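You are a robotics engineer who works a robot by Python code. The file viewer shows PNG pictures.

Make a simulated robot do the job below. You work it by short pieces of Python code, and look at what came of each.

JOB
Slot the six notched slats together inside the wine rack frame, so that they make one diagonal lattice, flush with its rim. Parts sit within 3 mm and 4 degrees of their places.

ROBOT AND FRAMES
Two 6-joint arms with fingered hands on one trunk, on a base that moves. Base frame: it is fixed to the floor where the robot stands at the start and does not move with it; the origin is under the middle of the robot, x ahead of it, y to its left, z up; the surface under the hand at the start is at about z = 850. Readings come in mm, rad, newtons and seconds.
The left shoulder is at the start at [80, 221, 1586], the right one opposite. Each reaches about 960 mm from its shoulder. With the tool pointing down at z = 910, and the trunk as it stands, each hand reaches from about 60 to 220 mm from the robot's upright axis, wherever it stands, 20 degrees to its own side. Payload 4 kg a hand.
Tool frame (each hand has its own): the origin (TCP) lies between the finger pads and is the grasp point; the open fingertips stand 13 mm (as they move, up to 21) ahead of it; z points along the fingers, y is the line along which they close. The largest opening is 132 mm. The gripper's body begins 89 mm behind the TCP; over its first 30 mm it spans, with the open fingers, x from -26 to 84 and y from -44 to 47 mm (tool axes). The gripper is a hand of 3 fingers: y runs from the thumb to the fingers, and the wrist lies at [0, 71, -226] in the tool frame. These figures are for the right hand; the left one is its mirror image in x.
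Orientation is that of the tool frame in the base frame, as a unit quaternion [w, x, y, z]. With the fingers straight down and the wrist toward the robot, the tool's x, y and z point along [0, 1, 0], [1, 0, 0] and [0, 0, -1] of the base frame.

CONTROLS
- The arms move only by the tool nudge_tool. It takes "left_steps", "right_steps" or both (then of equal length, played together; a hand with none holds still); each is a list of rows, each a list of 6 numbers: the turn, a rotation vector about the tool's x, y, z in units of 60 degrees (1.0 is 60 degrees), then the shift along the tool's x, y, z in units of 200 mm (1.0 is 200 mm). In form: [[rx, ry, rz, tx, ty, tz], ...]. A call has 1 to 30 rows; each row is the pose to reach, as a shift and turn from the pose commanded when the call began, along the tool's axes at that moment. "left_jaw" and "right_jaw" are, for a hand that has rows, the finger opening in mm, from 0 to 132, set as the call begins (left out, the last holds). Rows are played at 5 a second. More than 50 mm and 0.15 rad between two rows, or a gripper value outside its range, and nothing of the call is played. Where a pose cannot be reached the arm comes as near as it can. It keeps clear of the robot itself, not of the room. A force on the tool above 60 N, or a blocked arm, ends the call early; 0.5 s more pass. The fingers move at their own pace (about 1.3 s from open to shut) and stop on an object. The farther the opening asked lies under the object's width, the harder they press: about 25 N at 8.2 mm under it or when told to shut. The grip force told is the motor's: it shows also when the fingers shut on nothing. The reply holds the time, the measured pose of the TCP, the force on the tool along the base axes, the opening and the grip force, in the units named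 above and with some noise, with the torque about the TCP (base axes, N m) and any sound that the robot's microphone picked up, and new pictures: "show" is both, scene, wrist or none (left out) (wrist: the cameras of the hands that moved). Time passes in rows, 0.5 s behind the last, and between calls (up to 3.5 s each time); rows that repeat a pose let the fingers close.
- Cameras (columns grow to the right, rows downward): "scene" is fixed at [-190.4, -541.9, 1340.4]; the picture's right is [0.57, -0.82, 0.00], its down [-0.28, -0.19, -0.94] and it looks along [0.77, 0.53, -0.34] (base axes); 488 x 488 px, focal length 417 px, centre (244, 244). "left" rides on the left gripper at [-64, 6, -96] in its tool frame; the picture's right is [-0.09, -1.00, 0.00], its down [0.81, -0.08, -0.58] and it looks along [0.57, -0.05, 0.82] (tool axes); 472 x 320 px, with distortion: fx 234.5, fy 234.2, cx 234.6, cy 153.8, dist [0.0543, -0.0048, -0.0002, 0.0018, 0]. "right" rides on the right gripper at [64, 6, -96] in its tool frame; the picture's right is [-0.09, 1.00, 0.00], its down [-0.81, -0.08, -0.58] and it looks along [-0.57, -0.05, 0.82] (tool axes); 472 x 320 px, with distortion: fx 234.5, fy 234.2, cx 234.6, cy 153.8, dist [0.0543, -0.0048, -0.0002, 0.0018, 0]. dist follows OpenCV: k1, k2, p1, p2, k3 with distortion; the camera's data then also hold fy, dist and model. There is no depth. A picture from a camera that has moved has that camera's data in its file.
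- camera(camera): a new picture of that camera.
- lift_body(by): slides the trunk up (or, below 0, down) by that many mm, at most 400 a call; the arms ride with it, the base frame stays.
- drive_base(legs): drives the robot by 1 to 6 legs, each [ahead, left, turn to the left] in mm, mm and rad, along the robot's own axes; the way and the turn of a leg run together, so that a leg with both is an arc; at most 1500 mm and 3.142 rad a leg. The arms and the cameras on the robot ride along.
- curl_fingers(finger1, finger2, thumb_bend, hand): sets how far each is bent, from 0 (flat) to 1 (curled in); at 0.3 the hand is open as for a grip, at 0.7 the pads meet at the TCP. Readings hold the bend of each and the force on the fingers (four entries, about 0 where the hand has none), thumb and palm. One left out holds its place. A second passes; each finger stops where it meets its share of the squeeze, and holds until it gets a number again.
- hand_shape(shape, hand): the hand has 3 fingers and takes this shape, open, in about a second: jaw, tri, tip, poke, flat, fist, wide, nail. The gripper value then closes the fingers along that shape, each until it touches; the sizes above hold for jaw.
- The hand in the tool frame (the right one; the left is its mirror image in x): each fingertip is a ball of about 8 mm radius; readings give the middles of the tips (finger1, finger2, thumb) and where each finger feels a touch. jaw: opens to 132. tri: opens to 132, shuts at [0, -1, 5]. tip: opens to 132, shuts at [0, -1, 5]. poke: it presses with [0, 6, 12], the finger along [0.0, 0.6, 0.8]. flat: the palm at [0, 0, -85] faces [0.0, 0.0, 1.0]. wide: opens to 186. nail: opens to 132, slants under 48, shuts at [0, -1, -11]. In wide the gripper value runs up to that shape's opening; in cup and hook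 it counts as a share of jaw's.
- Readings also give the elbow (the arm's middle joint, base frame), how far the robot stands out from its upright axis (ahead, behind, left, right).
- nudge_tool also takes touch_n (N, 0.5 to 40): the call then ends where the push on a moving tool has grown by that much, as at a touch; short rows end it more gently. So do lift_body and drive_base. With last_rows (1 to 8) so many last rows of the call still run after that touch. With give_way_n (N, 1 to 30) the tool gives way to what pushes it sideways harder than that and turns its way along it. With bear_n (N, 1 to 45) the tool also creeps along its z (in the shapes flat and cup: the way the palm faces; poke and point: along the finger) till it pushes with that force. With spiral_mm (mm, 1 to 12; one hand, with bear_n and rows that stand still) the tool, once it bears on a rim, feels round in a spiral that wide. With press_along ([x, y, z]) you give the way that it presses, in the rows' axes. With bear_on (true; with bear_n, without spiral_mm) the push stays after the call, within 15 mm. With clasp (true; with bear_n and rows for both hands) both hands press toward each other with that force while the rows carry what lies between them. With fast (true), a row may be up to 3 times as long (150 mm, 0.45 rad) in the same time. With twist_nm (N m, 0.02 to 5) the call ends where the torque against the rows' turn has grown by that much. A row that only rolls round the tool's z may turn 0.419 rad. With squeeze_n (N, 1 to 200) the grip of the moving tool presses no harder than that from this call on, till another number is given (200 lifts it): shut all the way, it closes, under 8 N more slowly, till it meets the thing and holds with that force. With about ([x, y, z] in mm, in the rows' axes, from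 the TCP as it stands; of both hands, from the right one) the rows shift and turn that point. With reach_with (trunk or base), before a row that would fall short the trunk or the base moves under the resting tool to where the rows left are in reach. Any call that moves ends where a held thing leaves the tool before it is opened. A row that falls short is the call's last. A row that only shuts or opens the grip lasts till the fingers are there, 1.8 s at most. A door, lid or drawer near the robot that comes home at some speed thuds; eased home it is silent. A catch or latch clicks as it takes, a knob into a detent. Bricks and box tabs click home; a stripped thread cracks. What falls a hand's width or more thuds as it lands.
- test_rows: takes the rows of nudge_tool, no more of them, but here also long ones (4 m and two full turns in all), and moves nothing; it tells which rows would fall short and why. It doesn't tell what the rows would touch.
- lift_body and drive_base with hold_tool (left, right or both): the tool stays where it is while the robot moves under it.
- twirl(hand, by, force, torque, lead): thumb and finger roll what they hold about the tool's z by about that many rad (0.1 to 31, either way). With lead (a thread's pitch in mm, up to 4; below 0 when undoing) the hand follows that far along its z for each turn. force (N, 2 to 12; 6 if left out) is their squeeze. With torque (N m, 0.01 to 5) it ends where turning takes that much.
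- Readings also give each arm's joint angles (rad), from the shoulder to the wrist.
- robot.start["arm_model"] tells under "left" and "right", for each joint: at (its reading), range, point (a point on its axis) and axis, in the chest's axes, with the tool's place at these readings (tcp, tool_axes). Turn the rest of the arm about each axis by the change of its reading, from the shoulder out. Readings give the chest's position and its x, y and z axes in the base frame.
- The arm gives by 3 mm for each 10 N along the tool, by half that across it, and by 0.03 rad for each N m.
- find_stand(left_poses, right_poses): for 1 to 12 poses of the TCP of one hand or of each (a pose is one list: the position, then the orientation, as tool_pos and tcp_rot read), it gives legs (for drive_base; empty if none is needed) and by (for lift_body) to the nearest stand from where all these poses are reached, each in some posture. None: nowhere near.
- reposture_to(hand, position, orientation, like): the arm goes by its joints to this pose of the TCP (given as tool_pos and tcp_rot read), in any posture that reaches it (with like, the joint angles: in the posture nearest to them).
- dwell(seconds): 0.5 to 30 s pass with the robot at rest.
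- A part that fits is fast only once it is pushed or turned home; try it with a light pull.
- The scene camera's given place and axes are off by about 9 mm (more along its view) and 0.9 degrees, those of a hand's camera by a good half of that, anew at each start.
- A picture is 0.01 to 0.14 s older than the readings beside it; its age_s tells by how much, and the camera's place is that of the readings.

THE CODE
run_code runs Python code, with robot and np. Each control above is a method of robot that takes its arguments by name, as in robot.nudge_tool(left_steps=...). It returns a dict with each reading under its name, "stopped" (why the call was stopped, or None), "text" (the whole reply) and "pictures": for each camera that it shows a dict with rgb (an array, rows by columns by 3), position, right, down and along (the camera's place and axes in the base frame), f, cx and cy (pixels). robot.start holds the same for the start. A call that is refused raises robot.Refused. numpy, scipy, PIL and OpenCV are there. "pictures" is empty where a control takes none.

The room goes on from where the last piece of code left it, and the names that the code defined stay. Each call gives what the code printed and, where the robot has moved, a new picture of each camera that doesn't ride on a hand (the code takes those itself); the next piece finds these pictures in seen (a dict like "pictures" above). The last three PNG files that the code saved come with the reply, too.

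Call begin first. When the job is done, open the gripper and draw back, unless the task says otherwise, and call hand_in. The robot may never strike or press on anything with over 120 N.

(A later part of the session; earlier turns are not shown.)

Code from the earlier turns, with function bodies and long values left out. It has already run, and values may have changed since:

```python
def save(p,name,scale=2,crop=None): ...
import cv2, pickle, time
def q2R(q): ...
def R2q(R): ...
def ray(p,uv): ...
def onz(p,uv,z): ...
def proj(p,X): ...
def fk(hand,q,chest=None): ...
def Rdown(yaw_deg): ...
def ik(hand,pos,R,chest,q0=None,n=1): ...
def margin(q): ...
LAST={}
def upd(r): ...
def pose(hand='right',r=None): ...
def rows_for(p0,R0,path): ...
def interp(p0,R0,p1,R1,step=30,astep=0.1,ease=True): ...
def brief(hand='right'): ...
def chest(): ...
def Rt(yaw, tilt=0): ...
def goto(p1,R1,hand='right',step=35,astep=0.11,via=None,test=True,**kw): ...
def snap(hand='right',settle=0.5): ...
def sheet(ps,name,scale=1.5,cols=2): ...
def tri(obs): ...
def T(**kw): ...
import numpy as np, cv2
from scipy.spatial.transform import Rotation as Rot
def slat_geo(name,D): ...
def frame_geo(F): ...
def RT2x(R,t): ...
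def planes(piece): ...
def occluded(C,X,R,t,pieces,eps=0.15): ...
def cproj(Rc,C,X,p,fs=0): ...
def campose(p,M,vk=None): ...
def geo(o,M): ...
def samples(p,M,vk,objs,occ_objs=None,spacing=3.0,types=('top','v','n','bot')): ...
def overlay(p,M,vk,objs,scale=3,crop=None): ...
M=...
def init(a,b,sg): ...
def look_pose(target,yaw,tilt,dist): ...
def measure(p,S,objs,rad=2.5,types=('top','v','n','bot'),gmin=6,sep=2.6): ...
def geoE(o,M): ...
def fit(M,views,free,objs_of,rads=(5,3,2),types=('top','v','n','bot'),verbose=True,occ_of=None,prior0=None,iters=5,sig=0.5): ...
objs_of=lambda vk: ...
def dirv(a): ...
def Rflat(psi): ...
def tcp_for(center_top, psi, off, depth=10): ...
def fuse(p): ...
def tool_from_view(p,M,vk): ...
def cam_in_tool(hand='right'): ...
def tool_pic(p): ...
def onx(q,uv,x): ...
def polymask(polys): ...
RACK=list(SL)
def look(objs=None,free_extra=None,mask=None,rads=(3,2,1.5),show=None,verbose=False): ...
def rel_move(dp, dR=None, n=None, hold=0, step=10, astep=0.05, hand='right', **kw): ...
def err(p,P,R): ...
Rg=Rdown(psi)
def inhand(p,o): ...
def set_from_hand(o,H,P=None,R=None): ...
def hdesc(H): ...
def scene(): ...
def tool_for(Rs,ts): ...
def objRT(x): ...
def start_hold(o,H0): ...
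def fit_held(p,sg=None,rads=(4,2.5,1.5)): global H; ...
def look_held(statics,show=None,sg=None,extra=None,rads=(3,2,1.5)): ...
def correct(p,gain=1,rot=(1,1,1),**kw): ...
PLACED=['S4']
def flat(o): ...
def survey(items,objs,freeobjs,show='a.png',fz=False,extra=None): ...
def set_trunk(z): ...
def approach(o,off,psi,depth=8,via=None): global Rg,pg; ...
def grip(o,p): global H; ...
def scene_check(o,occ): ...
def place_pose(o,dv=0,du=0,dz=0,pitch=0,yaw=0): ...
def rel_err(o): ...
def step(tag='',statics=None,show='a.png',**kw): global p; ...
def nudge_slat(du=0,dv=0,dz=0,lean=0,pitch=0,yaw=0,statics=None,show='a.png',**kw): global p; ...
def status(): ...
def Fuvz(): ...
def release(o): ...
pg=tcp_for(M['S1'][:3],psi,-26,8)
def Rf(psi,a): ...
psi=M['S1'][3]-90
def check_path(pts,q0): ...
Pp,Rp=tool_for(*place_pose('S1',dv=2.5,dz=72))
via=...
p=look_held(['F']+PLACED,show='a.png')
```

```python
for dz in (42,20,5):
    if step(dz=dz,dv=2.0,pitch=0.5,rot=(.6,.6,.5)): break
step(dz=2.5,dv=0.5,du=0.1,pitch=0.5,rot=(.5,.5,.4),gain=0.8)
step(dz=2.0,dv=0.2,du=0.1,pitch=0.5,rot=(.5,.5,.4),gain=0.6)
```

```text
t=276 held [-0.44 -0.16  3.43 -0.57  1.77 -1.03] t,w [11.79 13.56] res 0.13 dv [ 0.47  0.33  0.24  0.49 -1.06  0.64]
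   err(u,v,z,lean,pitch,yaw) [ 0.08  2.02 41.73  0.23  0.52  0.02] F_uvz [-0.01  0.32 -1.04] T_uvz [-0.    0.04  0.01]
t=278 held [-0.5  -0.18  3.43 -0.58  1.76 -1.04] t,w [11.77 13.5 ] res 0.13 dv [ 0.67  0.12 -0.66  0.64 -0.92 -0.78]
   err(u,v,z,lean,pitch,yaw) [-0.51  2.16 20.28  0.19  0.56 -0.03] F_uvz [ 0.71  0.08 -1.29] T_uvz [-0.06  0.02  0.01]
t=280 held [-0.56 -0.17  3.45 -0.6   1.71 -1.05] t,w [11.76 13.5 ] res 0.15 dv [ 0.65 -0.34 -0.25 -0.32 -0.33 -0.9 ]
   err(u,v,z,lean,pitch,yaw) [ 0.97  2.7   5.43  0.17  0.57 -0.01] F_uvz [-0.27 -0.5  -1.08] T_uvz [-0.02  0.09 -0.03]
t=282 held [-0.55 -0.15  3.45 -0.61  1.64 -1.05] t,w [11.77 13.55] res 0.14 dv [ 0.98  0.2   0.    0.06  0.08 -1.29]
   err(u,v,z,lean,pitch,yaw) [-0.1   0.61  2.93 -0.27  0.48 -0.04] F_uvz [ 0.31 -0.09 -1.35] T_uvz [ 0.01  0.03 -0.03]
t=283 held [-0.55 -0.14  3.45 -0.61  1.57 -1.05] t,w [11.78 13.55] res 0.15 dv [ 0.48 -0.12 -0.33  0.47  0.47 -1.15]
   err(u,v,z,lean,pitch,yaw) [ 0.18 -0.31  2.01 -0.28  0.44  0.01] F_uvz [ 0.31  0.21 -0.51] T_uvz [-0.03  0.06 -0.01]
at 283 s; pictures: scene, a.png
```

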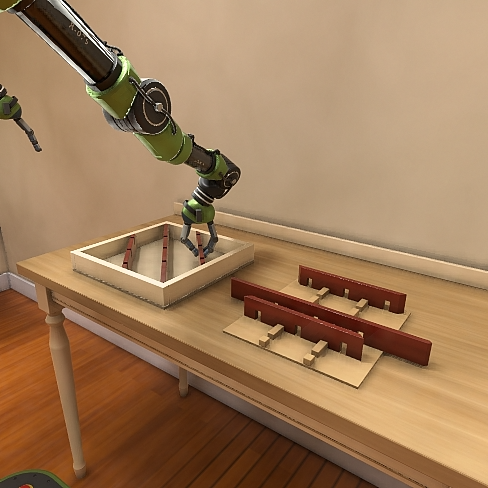

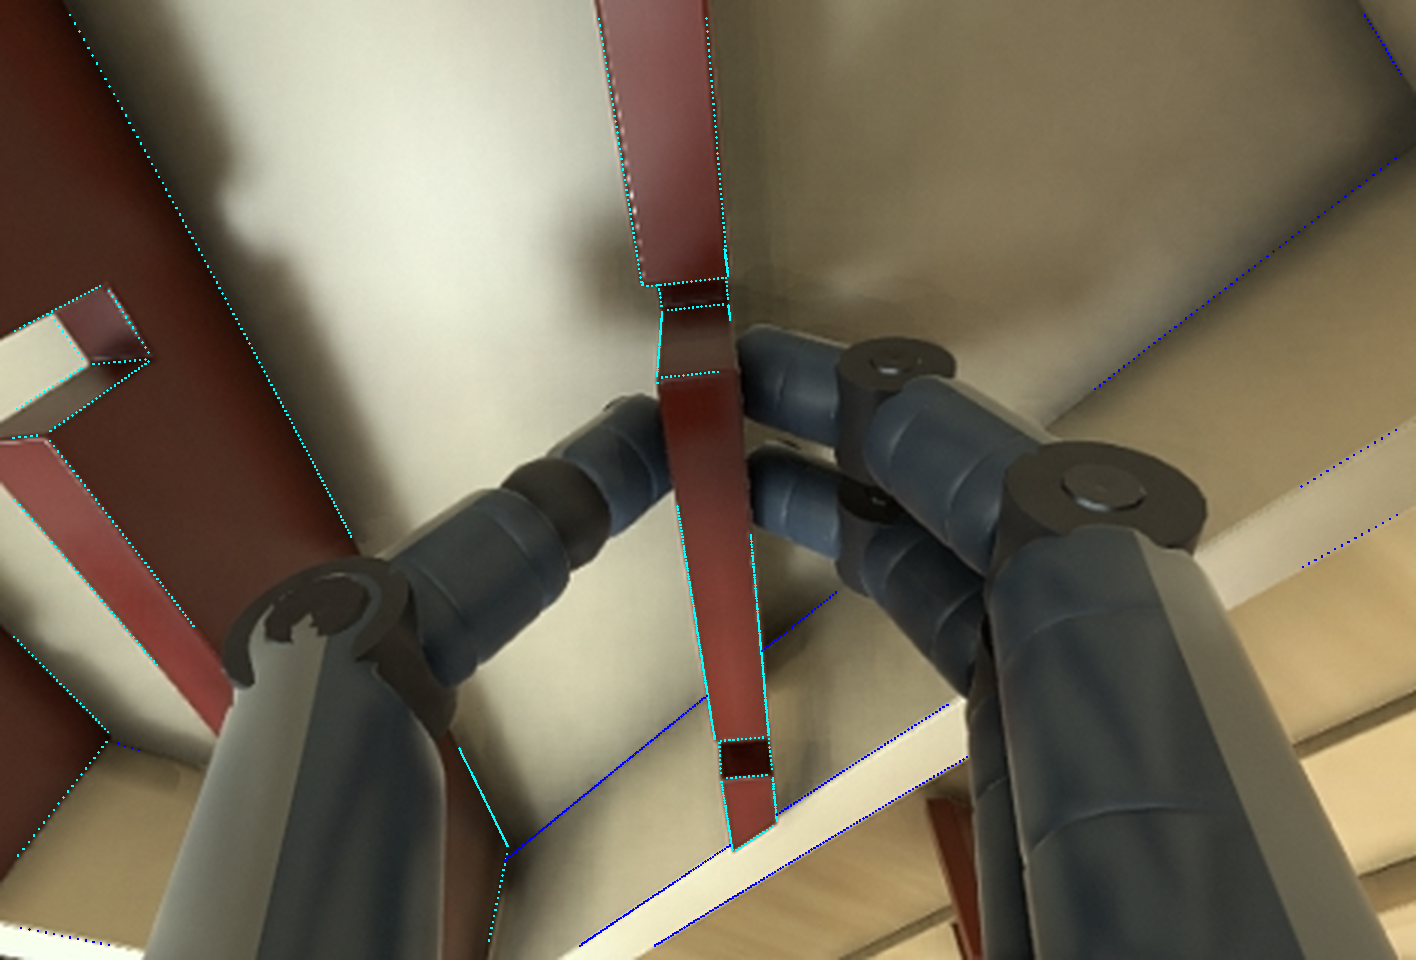

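```python
for i in range(4):
    nudge_slat(dz=-1)
    if Fuvz()[2]>-0.1: break
release('S1')
upd(robot.hand_shape(shape='wide',hand='right'))
rel_move([0,0,40],step=20)
vs=survey([((700,220,906),300,25,200),((630,280,906),270,25,200),((620,290,906),225,30,290),((680,230,906),230,25,190),((560,350,906),235,25,190)],['F']+PLACED,PLACED)
```

```text
t=284 held [-0.58 -0.12  3.46 -0.61  1.51 -1.05] t,w [11.77 13.54] res 0.14 dv [ 1.17  0.9   0.23  0.66 -0.23 -1.6 ]
   err(u,v,z,lean,pitch,yaw) [ 0.39 -0.26  1.1  -0.37  0.41 -0.06] F_uvz [-0.31  0.16 -0.61] T_uvz [0.03 0.03 0.  ]
t=286 held [-0.63 -0.15  3.46 -0.69  1.63 -0.88] t,w [11.8  13.56] res 0.14 dv [ 0.67 -0.41 -0.42  0.17 -0.23 -1.09]
   err(u,v,z,lean,pitch,yaw) [ 0.04 -0.43  0.15 -0.31  0.27  0.08] F_uvz [-0.28 -0.32 -0.77] T_uvz [0.01 0.01 0.01]
t=287 held [-0.82 -0.16  3.43 -0.71  1.67 -0.93] t,w [11.82 13.68] res 0.14 dv [ 0.7   0.   -0.41  0.5  -0.72 -1.39]
   err(u,v,z,lean,pitch,yaw) [ 0.42 -0.57 -0.33 -0.28  0.28  0.07] F_uvz [ 0.09 -0.08  0.56] T_uvz [ 0.01  0.04 -0.03]
right pos [669.4 198.6 895.9] F [-0.4, 0.0, -0.3] T [0.01, 0.02, 0.0] open 25.6 gf 0.1 q [-0.065, 0.81, 0.0, 0.304, 0.503, -1.566, 0.761] stopped None
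released [ 1.03 -0.11 -0.08  0.05 -0.06  0.04]
None
rad 3 n 4215 med|e| 0.191 out 0.04
rad 2 n 4315 med|e| 0.191 out 0.03
rad 1.5 n 4312 med|e| 0.188 out 0.02
S4 [-0.29 -0.95  0.09 -0.05  0.06 -0.05] sd [0.07 0.06 0.   0.03 0.   0.  ]
S5 [-0.24 -0.89  0.   -0.05  0.06 -0.02] sd [0.06 0.06 0.   0.02 0.   0.  ]
S1 [ 1.31 -0.06 -0.08  0.05 -0.06  0.04] sd [0.06 0.06 0.   0.02 0.   0.  ]
at 307 s; pictures: scene, a.png
```

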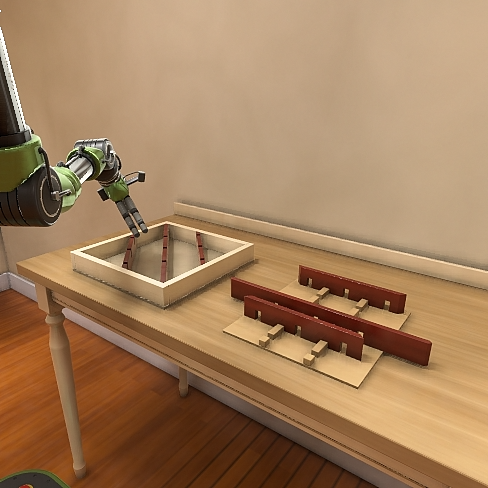

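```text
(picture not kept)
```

```python
VS3=dict(vs)
def lat(o,ref='S5'):
    # offset of a slat's centre from nominal in the axes of the lower long slat, and its yaw
    Rs,_=place_pose(ref); e=rel_err(o); Ro,_=place_pose(o); return np.r_[(Rs.T@Ro@e[:3])[:2],e[5]]
def approach_f(o,off,psi,depth=8,via=None,hover=45):
    global pg,Rg
    pg=tcp_for(M[o][:3],psi,off,depth)-dirv(psi)*0.3; Rg=Rdown(psi)
    goto(pg+[0,0,hover],Rg,via=via,right_jaw=23)
    for dz,g in ((22,1),(0,1),(0,0.5)):
        p=look(objs=['F']+PLACED); e,a=err(p,pg+[0,0,dz],Rg)
        r=rel_move(e*g,Rot.from_rotvec(a*0.5).as_matrix(),touch_n=3)
        if r['stopped']: print(r['stopped']); break
    p=look(objs=['F']+PLACED); e,a=err(p,pg,Rg); print('err',e,a*1000); brief()
    return p
def meas(o,show=None):
    p=look(objs=['F']+PLACED,free_extra={o:[2,2,0,1,0,0]},show=show); print('single view',o,rel_err(o),'dv',M['v_'+p['vk']]); return p
goto((620,290,1040),Rt(250,15)); upd(robot.hand_shape(shape='jaw',hand='right'))
set_trunk(1520)
S1_ref=M['S1'].copy()
p=approach_f('S1',-26,M['S1'][3]-90)
p=meas('S1',show='a.png')
```

```text
err [0.72 0.33 0.13] [-2.02  1.48  4.03]
right pos [668.7 197.5 897.2] F [-0.1, -1.0, 0.2] T [0.0, 0.0, 0.0] open 22.2 gf 0.1 q [-0.056, 0.737, 0.0, 0.522, 0.522, -1.728, 0.826] stopped None
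single view S1 [ 3.21  0.23 -0.08  0.05 -0.06  0.43] dv [ 0.88  0.83 -0.12  0.93 -0.77 -1.58]
at 320 s; pictures: scene, a.png
```

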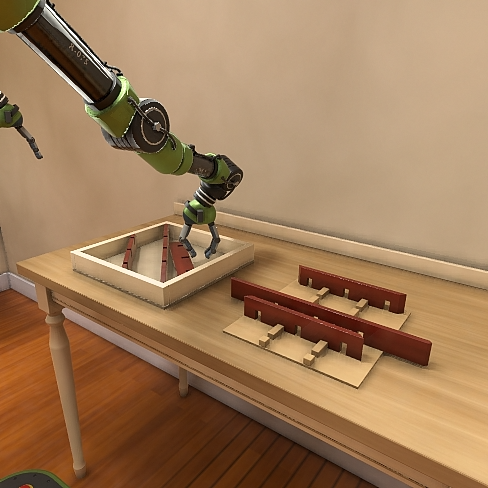

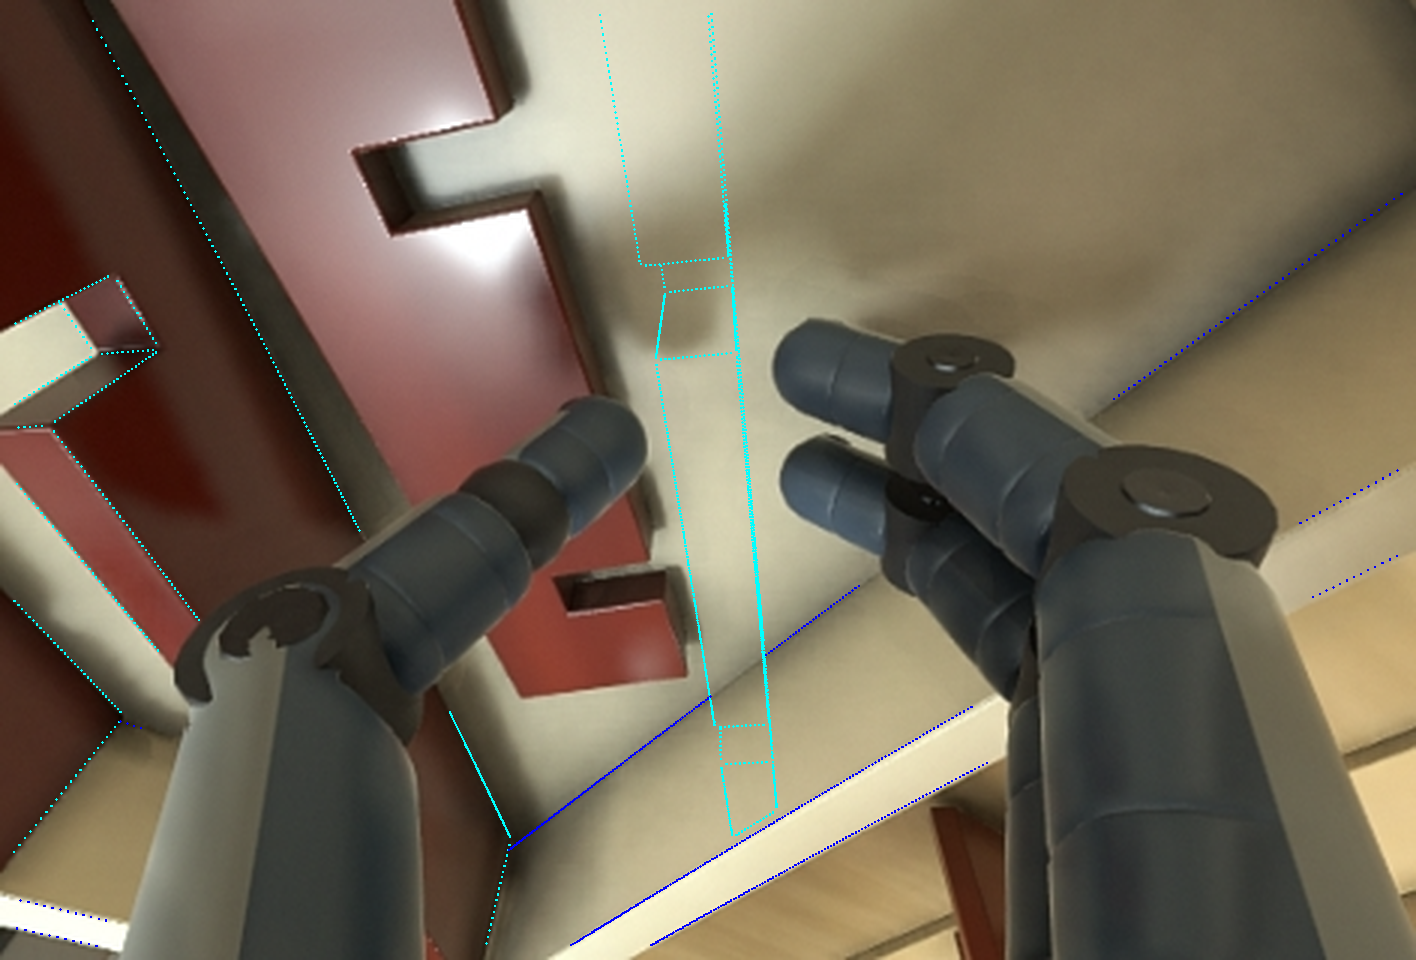

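```python
print(chest(),LAST['trunk travel left (down, up)'])
LOG=[]
def upd(r):
    for k,v in r.items():
        if k not in('pictures','text'): LAST[k]=v
    LOG.append({k:v for k,v in r.items() if k!='pictures'})
    for ln in r['text'].split('\n'):
        if any(w in ln.lower() for w in('sound','heard','thud','click','microphone')): print('>>',ln)
    return r
print([ (k,M[k]) for k in M if k.startswith('v_k')][-6:])
PLACED.remove('S1')
r=rel_move([0,0,90],step=15); brief()
goto((660,240,1030),Rt(290,20)); upd(robot.hand_shape(shape='wide',hand='right'))
vs=survey([((660,240,880),290,25,240),((660,240,880),230,28,260)],['F']+PLACED,PLACED)
sheet(list(vs.values()),'a.png',2.5,1)
```

```text
[  44.5  333.2 1519.2] [-772.0, 68.0]
[('v_k87', array([ 0.65,  0.18, -0.92,  0.73, -0.64, -1.37])), ('v_k88', array([ 0.53,  0.4 , -0.29,  1.16, -1.85,  1.55])), ('v_k89', array([ 0.7 ,  0.03,  0.64,  1.  , -1.6 , -0.5 ])), ('v_k90', array([ 1.38,  0.17,  0.29, -0.65, -1.01, -1.31])), ('v_k91', array([ 0.82,  0.81, -0.14,  0.91, -0.92, -1.73])), ('v_k92', array([ 0.88,  0.83, -0.12,  0.93, -0.77, -1.58]))]
right pos [668.8 199.1 981.6] F [-0.4, 0.0, 0.1] T [-0.01, 0.01, 0.0] open 22.2 gf 0.0 q [-0.059, 0.632, 0.0, 0.956, 0.571, -2.016, 1.004] stopped None
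rad 3 n 1482 med|e| 0.137 out 0.02
rad 2 n 1483 med|e| 0.135 out 0.01
rad 1.5 n 1482 med|e| 0.132 out 0.01
S4 [-0.13 -0.85  0.09 -0.05  0.06 -0.02] sd [0.1  0.11 0.   0.05 0.   0.  ]
S5 [-0.2  -1.16  0.   -0.05  0.06 -0.11] sd [0.09 0.09 0.   0.03 0.   0.  ]
at 329 s; pictures: scene, a.png
```

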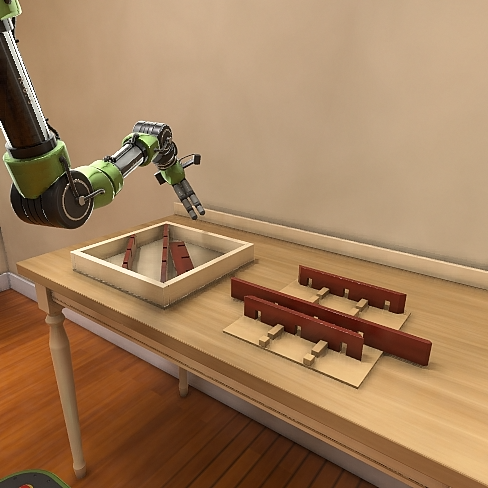

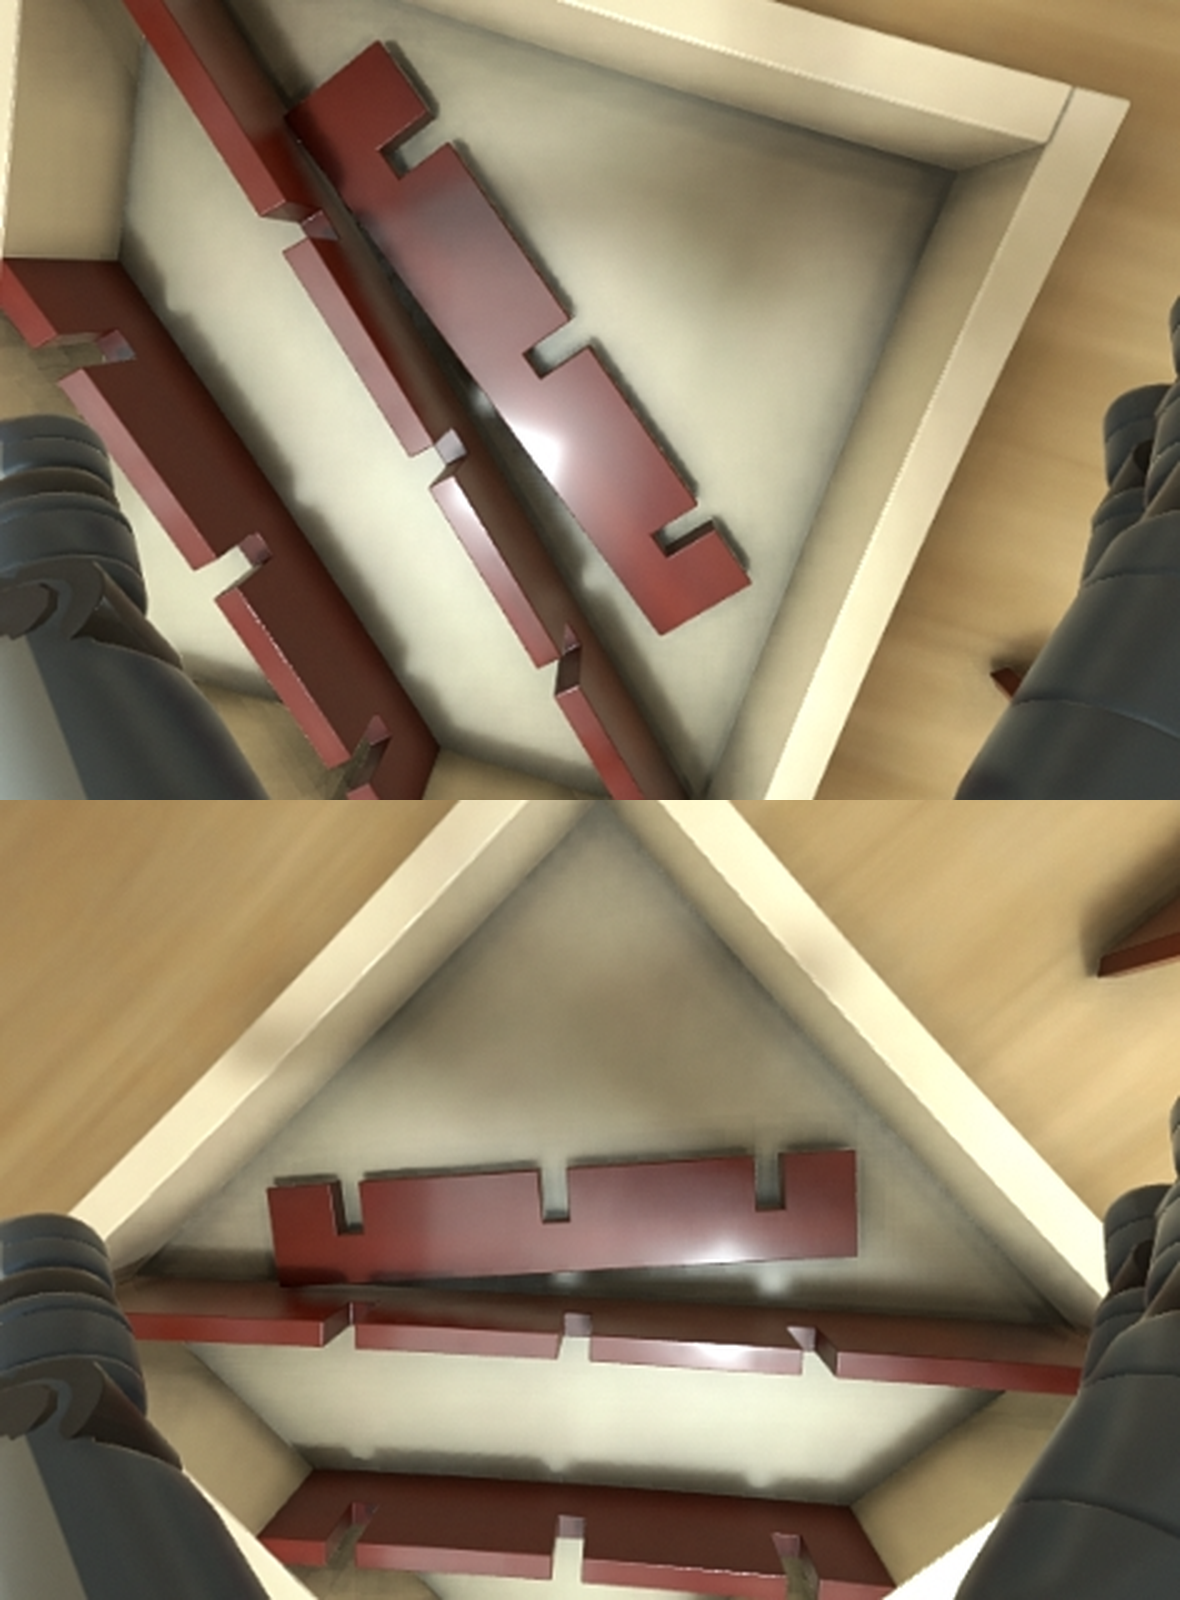

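```python
def cp(p,vk):
    Rc,C,_=campose(p,M,vk); q=dict(p); q['position']=C; q['right'],q['down'],q['along']=Rc.T; return q
k=list(vs); q=cp(vs[k[1]],k[1])
c=onz(q,np.array([(267,389),(856,350),(857,456),(281,485)])/2.5,868); print(c,np.linalg.norm(c[0]-c[1]))
yaw=np.degrees(np.arctan2(*(c[0]-c[1])[[1,0]]))
M['S1']=np.r_[(c[0]+c[1])[:2]/2,862.2,yaw,90,0]
fr={'v_'+a:[.45,.45,.45,1.1,1.1,1.1] for a in vs}; fr['S1']=[3,3,1,2,0,0]
SD,det=fit(M,vs,fr,lambda k:['F','S1']+PLACED,rads=(4,2,1.5)); print(M['S1'],SD['S1'])
def s1_info():
    Rs,ts=place_pose('S1'); R,t=objRT(M['S1']); c=t-R[:,2]*25; d=Rs.T@(c-M['F'][:3])
    print('S1 centre',c,'along',d[0],'offset from diagonal',-d[1],'gap to S5',-d[1]-25-6+1,'yaw err',M['S1'][3]-43.57); return c
s1_info()
sheet([overlay(p,M,a,['F','S1']+PLACED,2) for a,p in vs.items()],'a.png',1)
```

```text
[[765.76 354.4  868.  ]
 [587.58 143.94 868.  ]
 [550.32 175.88 868.  ]
 [729.28 385.   868.  ]] 275.75018335643296
rad 4 n 2453 med|e| 0.172 out 0.1
rad 2 n 2429 med|e| 0.164 out 0.03
rad 1.5 n 2418 med|e| 0.16 out 0.03
[677.98 248.89 863.    49.67  90.     0.  ] [0.12 0.11 0.13 0.09 0.   0.  ]
S1 centre [658.92 265.07 863.  ] along 13.095794686008137 offset from diagonal 45.00254962275864 gap to S5 15.002549622758643 yaw err 6.102631894069837
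at 329 s; pictures: a.png
```

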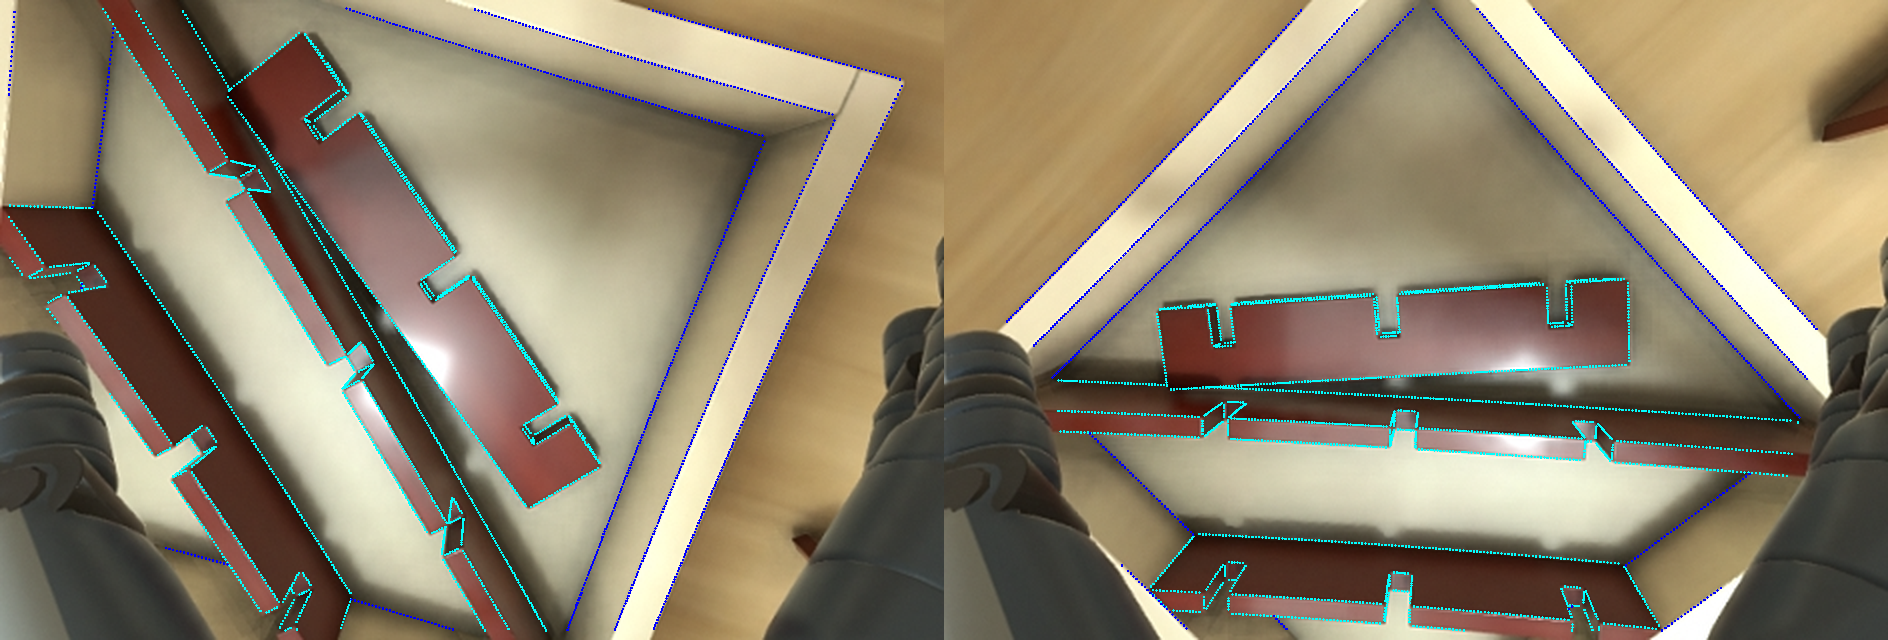

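```python
def slatRT(C,gam,lam):
    R=Rot.from_euler('ZX',[gam,lam],degrees=True).as_matrix(); return R,np.array(C,float)
def left_for(R,t,u=35,v=7): return t+R@np.array([u,v,-25.]), np.stack([-R[:,0],-R[:,2],-R[:,1]],1)
def right_for(R,t,u=-33,z=-8): return t+R@np.array([u,0,z]), np.stack([R[:,0],-R[:,1],-R[:,2]],1)
Rs,_=place_pose('S1'); tS=M['F'][:3]+Rs@np.array([0,-95,0]); tS[2]=862.7
Rflt,tS=slatRT(tS,43.57,90)
PL,RL=left_for(Rflt,tS); print(PL,RL)
for cz in (1560,1500,1450,1400):
    print(cz,*ik('left',PL,RL,np.array([44,333,cz]),q0=[-0.4,0.4,0,1.3,0.2,-1.1,2.8]))
res=[];t=time.time()
for cz in (1500,1560):
  ch=np.array([44,333,cz])
  for gam in (-15,5,25):
    for lam in (0,20,40):
      for C in ((560,260,1060),(560,340,1060),(620,300,1060),(600,300,1000)):
        R,tt=slatRT(C,gam,lam); a,A=left_for(R,tt); b,B=right_for(R,tt); b2,_=right_for(R,tt,z=40)
        e1,q1=ik('left',a,A,ch,q0=[0,0.2,0,1.5,1.5,-1.0,1.5]); e2,q2=ik('right',b,B,ch,q0=[0,0.2,0,1.7,0.6,-1.5,1.8]); e3,q3=ik('right',b2,B,ch,q0=q2)
        wl=a+A@np.array([0,71,-226])
        m=min(margin(q1),margin(q2),margin(q3),abs(q1[5])-0.3) if max(e1,e2,e3)<1 else -1
        res.append((round(m,2),cz,gam,lam,C,round(wl[2]),q1,q2))
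res.sort(key=lambda a:-a[0]); print(time.time()-t)
for a in res[:14]: print(*a)
```

```text
[692.03 262.12 869.7 ] [[-0.72 -0.69  0.  ]
 [-0.69  0.72 -0.  ]
 [-0.   -0.   -1.  ]]
1560 16.381528298297255 [-0.43  0.78  0.    0.21  0.7  -0.37  2.18]
1500 3.072215122108521e-11 [-0.43  0.65  0.    0.64  0.4  -0.67  2.53]
1450 2.2423372583690212e-11 [-0.43  0.58  0.    0.92  0.32 -0.86  2.63]
1400 2.9489867699442735e-13 [-0.43  0.56  0.    1.09  0.29 -1.01  2.69]
6.941939830780029
0.32 1560 5 40 (560, 340, 1060) 1136 [ 0.06  0.21  0.    1.27  1.57 -1.55  1.49] [-0.08  0.12  0.    1.53  1.4  -1.59  1.65]
0.31 1560 -15 40 (560, 260, 1060) 1136 [-0.13  0.51  0.    0.82  1.54 -1.7   1.33] [ 0.08 -0.06  0.    1.73  1.38 -1.41  1.71]
0.3 1500 5 40 (560, 340, 1060) 1136 [ 0.06  0.2   0.    1.47  1.57 -1.55  1.67] [-0.08  0.13  0.    1.69  1.4  -1.62  1.82]
0.3 1560 5 20 (560, 340, 1060) 1049 [ 0.09  0.32  0.    0.85  1.89 -1.71  1.2 ] [-0.2   0.13  0.    1.68  1.04 -1.6   1.84]
0.28 1560 5 40 (600, 300, 1000) 1076 [-0.02  0.42  0.    0.78  1.61 -1.47  1.2 ] [ 0.02  0.25  0.    1.17  1.38 -1.65  1.41]
0.27 1500 -15 40 (560, 260, 1060) 1136 [-0.13  0.46  0.    1.09  1.57 -1.7   1.55] [ 0.08 -0.05  0.    1.89  1.35 -1.45  1.88]
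0.25 1500 5 40 (600, 300, 1000) 1076 [-0.02  0.34  0.    1.09  1.59 -1.46  1.44] [ 0.02  0.22  0.    1.39  1.4  -1.68  1.6 ]
0.25 1560 5 40 (620, 300, 1060) 1136 [-0.02  0.41  0.    0.99  1.59 -1.46  1.4 ] [ 0.02  0.28  0.    1.31  1.4  -1.68  1.58]
0.23 1500 -15 40 (620, 300, 1060) 1136 [-0.05  0.69  0.    0.7   1.53 -1.78  1.38] [-0.02  0.11  0.    1.72  1.32 -1.34  1.88]
0.23 1500 5 20 (560, 340, 1060) 1049 [ 0.09  0.23  0.    1.16  1.92 -1.63  1.41] [-0.2   0.17  0.    1.82  1.05 -1.68  1.99]
0.23 1500 5 40 (620, 300, 1060) 1136 [-0.02  0.37  0.    1.22  1.57 -1.46  1.6 ] [ 0.02  0.28  0.    1.48  1.42 -1.7   1.75]
0.22 1500 5 20 (600, 300, 1000) 989 [ 0.    0.5   0.    0.55  1.92 -1.67  1.06] [-0.1   0.22  0.    1.56  1.06 -1.67  1.77]
0.18 1500 -15 20 (560, 260, 1060) 1049 [-0.11  0.58  0.    0.62  1.85 -1.83  1.27] [-0.06  0.03  0.    1.99  0.97 -1.54  2.11]
0.18 1500 5 20 (620, 300, 1060) 1049 [ 0.    0.44  0.    0.86  1.93 -1.58  1.29] [-0.09  0.3   0.    1.63  1.07 -1.74  1.89]
at 329 s; pictures: none, as the robot has not moved
```

```python
goto((650,260,1040),Rt(230,5),step=25,astep=0.07)
upd(robot.hand_shape(shape='jaw',hand='right'))
upd(robot.nudge_tool(right_steps=[[0]*6]*3,right_jaw=36))
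set_trunk(1500)
c=s1_info(); psi=M['S1'][3]+180
Pd=c+dirv(psi+90)*5; Pd[2]=882
goto(Pd+[0,0,70],Rdown(psi),step=15,astep=0.05); brief()
p=look(objs=['F','S1']+PLACED); e,a=err(p,Pd+[0,0,8],Rdown(psi)); print(e,a)
r=rel_move(e,Rot.from_rotvec(a).as_matrix(),touch_n=3); brief()
p=look(objs=['F','S1']+PLACED,show='a.png'); print(err(p,Pd,Rdown(psi)))
```

```text
S1 centre [658.92 265.07 863.  ] along 13.095794686008137 offset from diagonal 45.00254962275864 gap to S5 15.002549622758643 yaw err 6.102631894069837
right pos [663.  261.6 950.5] F [0.1, 0.5, -0.5] T [0.0, 0.02, 0.01] open 36.3 gf 0.1 q [-0.188, 0.337, 0.0, 1.4, 0.449, -1.196, 2.412] stopped None
[ -0.88   0.48 -60.83] [ 0. -0. -0.]
right pos [660.7 261.4 890.5] F [-0.4, 1.0, -0.8] T [-0.01, 0.03, 0.0] open 36.3 gf 0.1 q [-0.19, 0.339, 0.0, 1.22, 0.487, -1.035, 2.325] stopped None
(array([ 0.81,  0.15, -8.07]), array([ 0., -0., -0.]))
at 342 s; pictures: scene, a.png
```

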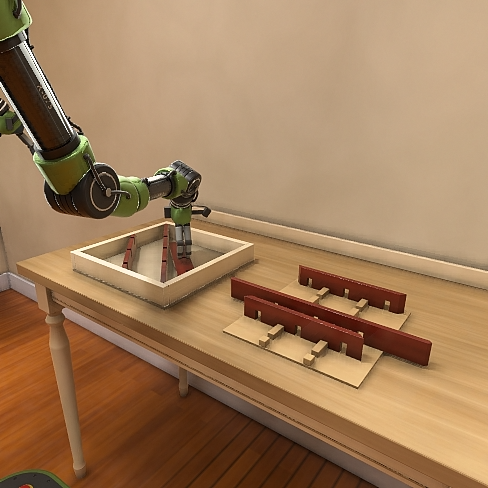

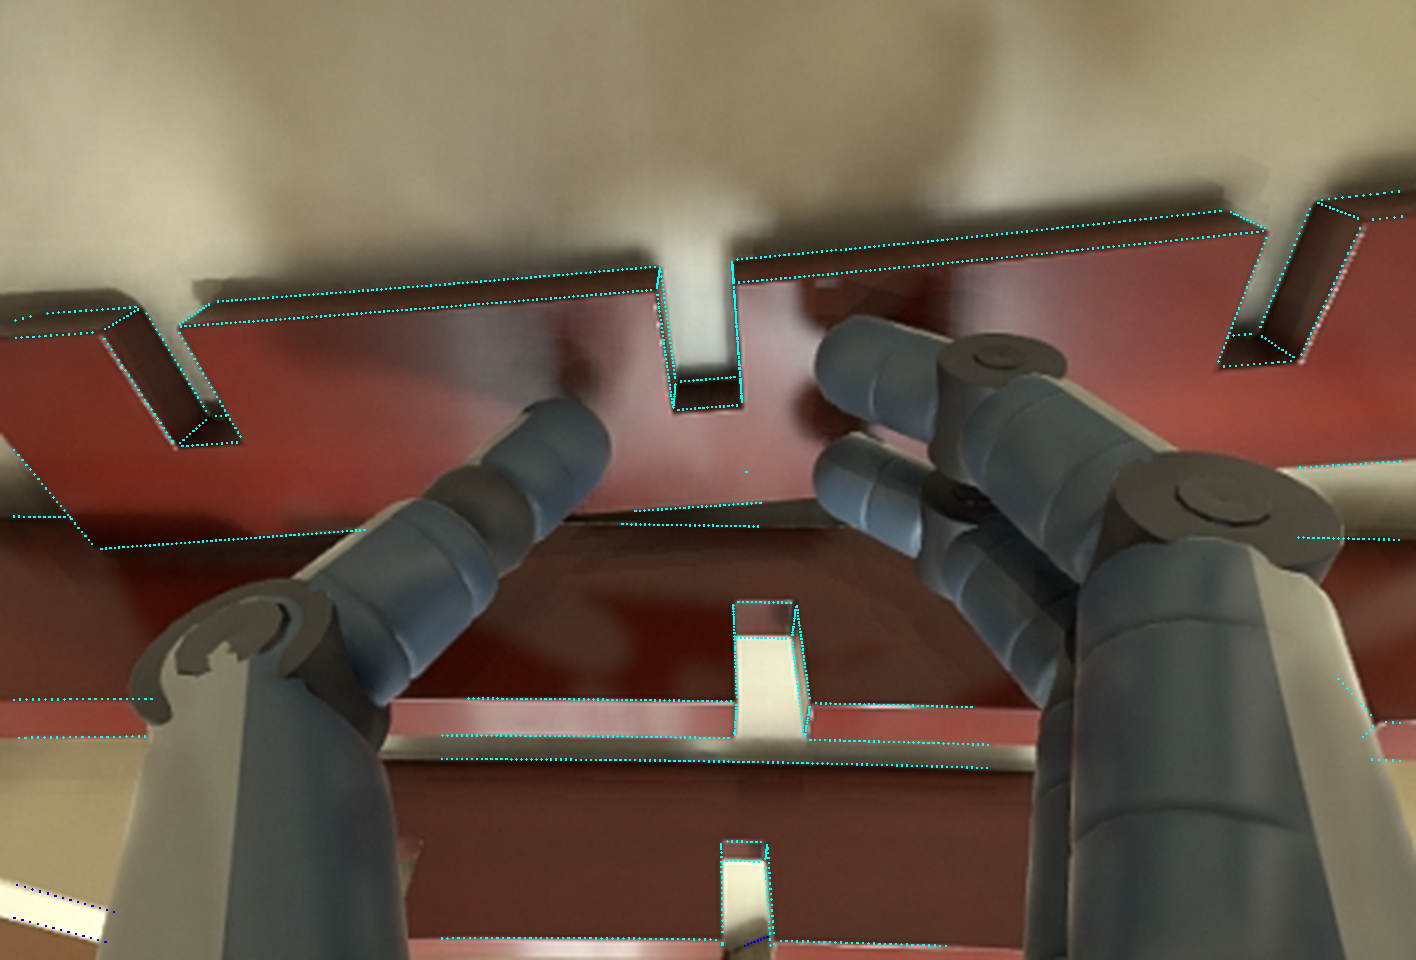

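```python
r=rel_move([0,0,-10],n=10,touch_n=2); brief(); print(LAST['right_finger forces'])
r=upd(robot.nudge_tool(right_steps=[[0]*6]*5,bear_n=5)); brief(); print(LAST['right_finger forces'],LAST['right_fingertips'])
Rs,_=place_pose('S1')
dR=Rot.from_euler('z',-3,degrees=True).as_matrix()
r=rel_move(Rs@np.array([-6.5,-13,0]),dR,n=8,bear_n=5); brief(); print(LAST['right_finger forces'])
R_,t_=objRT(M['S1']); c=t_-R_[:,2]*25
M['S1']=RT2x(dR@R_,c+Rs@np.array([-6.5,-13,0])+dR@R_[:,2]*25)
p=look(objs=['F','S1']+PLACED,free_extra={'S1':[4,4,0,3,0,0]},rads=(7,5,3,2),show='a.png'); s1_info()
```

```text
right pos [662.7 262.3 884.6] F [0.2, 0.1, 0.1] T [0.01, 0.0, -0.01] open 36.8 gf 0.2 q [-0.19, 0.342, 0.0, 1.197, 0.492, -1.018, 2.314] stopped stopped in row 9 (right hand): the force on the tool changed by as much as was asked; the commanded pose now lies on the row's line, as far along as the tool got
[0.0, 0.1, 0.0, 0.0, 0.0, 0.0]
right pos [662.9 262.6 884.7] F [0.3, 0.5, 3.0] T [0.12, -0.05, 0.01] open 35.4 gf 0.0 q [-0.19, 0.344, 0.0, 1.194, 0.496, -1.014, 2.311] stopped None
[0.0, 0.0, 0.1, 0.0, 4.4, 0.0] [[12.7, 26.2, 5.5], [-12.7, 25.9, 5.2], [0.0, -26.1, 4.0]]
right pos [666.9 249.1 885.4] F [1.1, 1.2, 4.3] T [0.1, -0.12, 0.04] open 35.4 gf 0.1 q [-0.166, 0.346, 0.0, 1.192, 0.487, -1.004, 2.342] stopped None
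[0.0, 0.1, 0.0, 0.1, 4.8, 0.0]
S1 centre [661.83 250.89 863.02] along 5.430437423595724 offset from diagonal 57.28227836322013 gap to S5 27.28227836322013 yaw err 3.9065379117858186
at 348 s; pictures: scene, a.png
```

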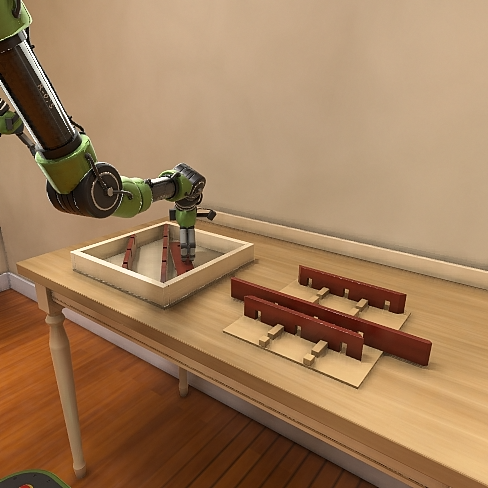

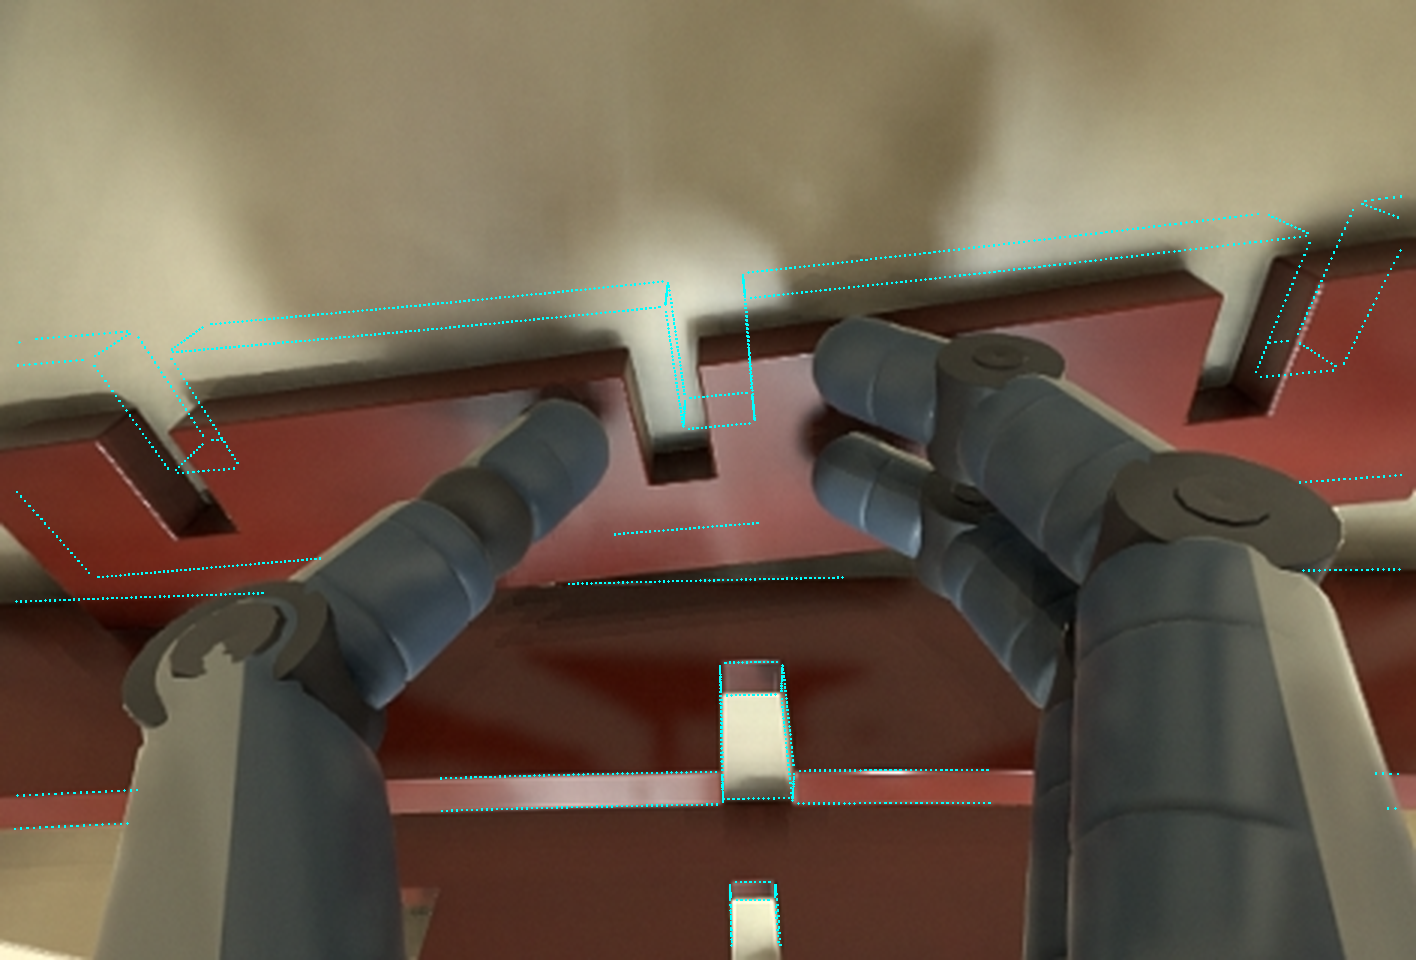

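```python
M['S1']=np.array([677.98,248.89,863.,49.67,90,0])
rel_move([0,0,25],n=4)
upd(robot.nudge_tool(right_steps=[[0]*6]*6,right_jaw=132))
MASKO=polymask([[(0,320),(10,225),(60,175),(72,135),(122,135),(122,200),(115,250),(128,320)],[(358,135),(368,90),(420,90),(455,125),(472,165),(472,320),(355,320),(368,240)]])
p=look(objs=['F','S1']+PLACED,free_extra={'S1':[4,4,0,3,0,0]},rads=(5,3,2),mask=MASKO); c=s1_info()
psi=M['S1'][3]+180; Pd=c+dirv(psi+90)*3; Pd[2]=882
e,a=err(p,Pd+[0,0,8],Rdown(psi)); r=rel_move(e,Rot.from_rotvec(a).as_matrix(),touch_n=3); brief()
r=rel_move([0,0,-12],n=12,touch_n=2); brief(); print(LAST['right_finger forces'])
r=upd(robot.nudge_tool(right_steps=[[0]*6]*5,bear_n=6)); brief(); print(LAST['right_finger forces'],LAST['right_fingertips'],LAST.get('right_touch'))
p=look(objs=['F','S1']+PLACED,mask=MASKO,show='a.png'); print(p['P'])
```

```text
S1 centre [658.63 265.46 863.  ] along 13.146487544719644 offset from diagonal 44.516961138349885 gap to S5 14.516961138349885 yaw err 6.151703970774157
right pos [660.  264.2 890. ] F [-0.2, 0.7, -0.2] T [-0.03, 0.01, -0.03] open 131.8 gf 0.0 q [-0.194, 0.333, 0.0, 1.227, 0.487, -1.025, 2.33] stopped None
right pos [661.6 264.1 883.1] F [-0.2, -0.4, 1.2] T [-0.05, 0.02, 0.0] open 131.6 gf 0.0 q [-0.194, 0.339, 0.0, 1.197, 0.492, -1.004, 2.318] stopped stopped in row 11 (right hand): the force on the tool changed by as much as was asked; the commanded pose now lies on the row's line, as far along as the tool got
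[0.4, 0.5, 0.0, 0.0, 0.1, 0.1]
right pos [660.7 262.9 882.2] F [0.2, 0.8, 5.1] T [-0.18, 0.16, -0.03] open 131.5 gf 0.2 q [-0.194, 0.342, 0.0, 1.189, 0.49, -1.0, 2.318] stopped None
[2.0, 2.6, 0.0, 0.1, 0.9, 0.0] [[12.1, 74.1, 4.7], [-11.7, 74.5, 5.3], [-0.2, -74.7, 3.9]] [[10.8, 74.0, 12.6], [-12.5, 74.6, 11.9], [0.5, -74.5, 12.5]]
[661.81 263.81 881.03]
at 358 s; pictures: scene, a.png
```

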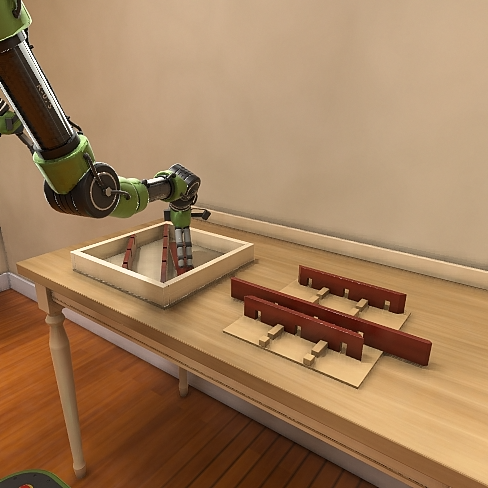

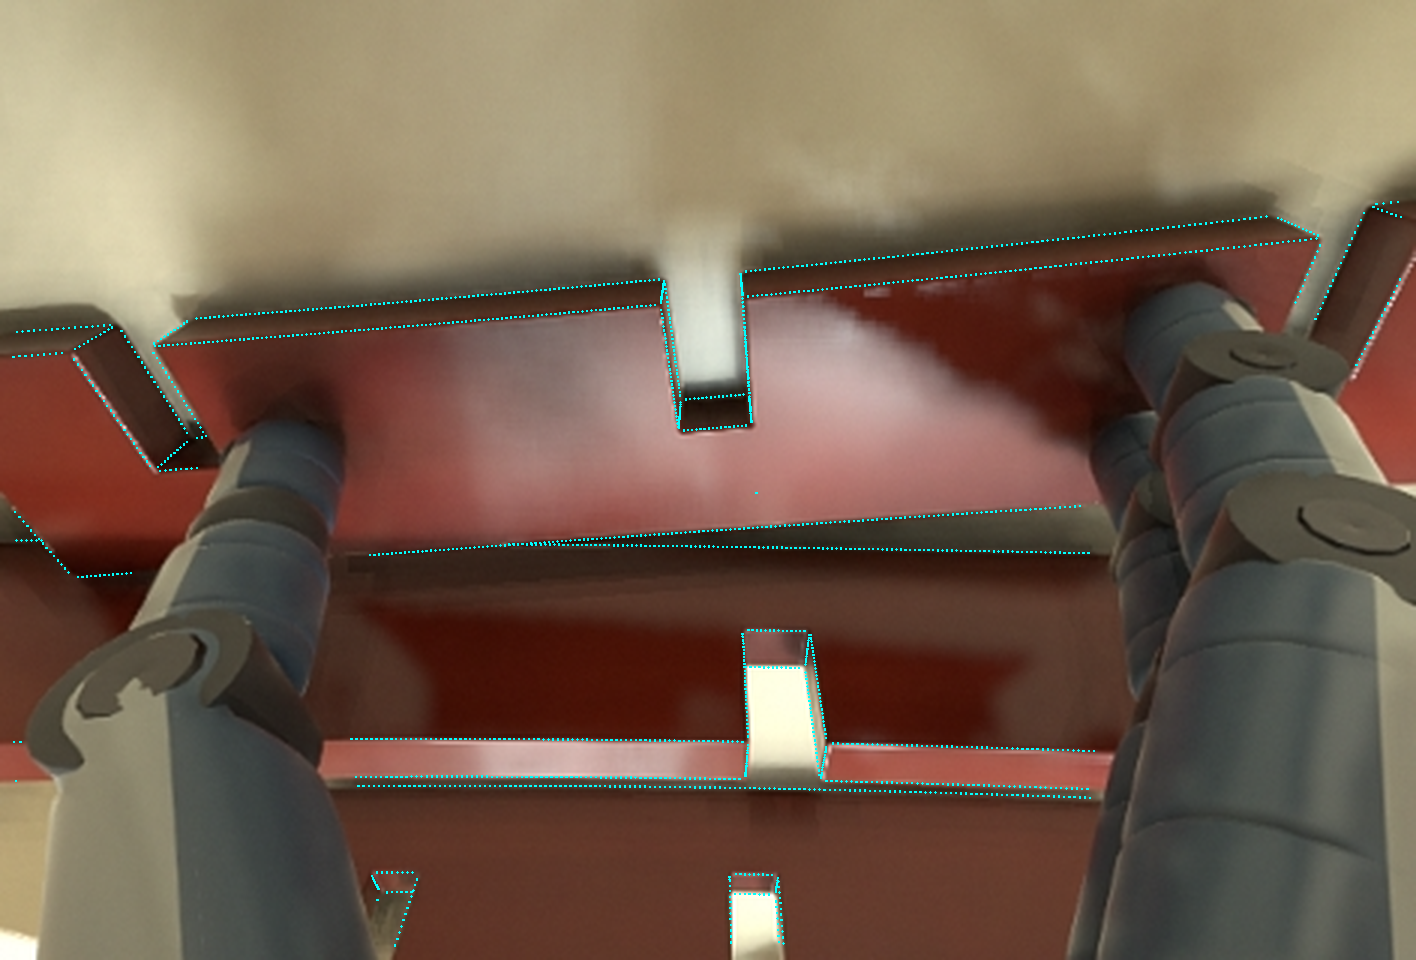

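```python
def drag(du,dv,dyaw,bear=6):
    Rs,_=place_pose('S1'); dR=Rot.from_euler('z',dyaw,degrees=True).as_matrix(); d=Rs@np.array([du,dv,0.])
    P0,_=pose(); r=rel_move(d,dR,n=max(4,int(np.linalg.norm(d)/2)),bear_n=bear); brief(); print(LAST['right_finger forces'])
    R_,t_=objRT(M['S1']); M['S1']=RT2x(dR@R_,P0+d+dR@(t_-P0))
    p=look(objs=['F','S1']+PLACED,free_extra={'S1':[4,4,0,3,0,0]},rads=(7,5,3,2),mask=MASKO,show='a.png'); s1_info()
drag(-6,-12,-3)
```

```text
right pos [664.1 251.7 880.7] F [0.3, 1.1, 6.2] T [-0.03, 0.08, -0.02] open 130.9 gf 0.0 q [-0.175, 0.34, 0.0, 1.189, 0.475, -0.986, 2.347] stopped None
[1.7, 2.2, 0.0, 0.1, 2.5, 0.0]
S1 centre [661.82 257.42 863.02] along 9.91811114524043 offset from diagonal 52.54819003281235 gap to S5 22.54819003281235 yaw err 4.345255897943751
at 360 s; pictures: scene, a.png
```

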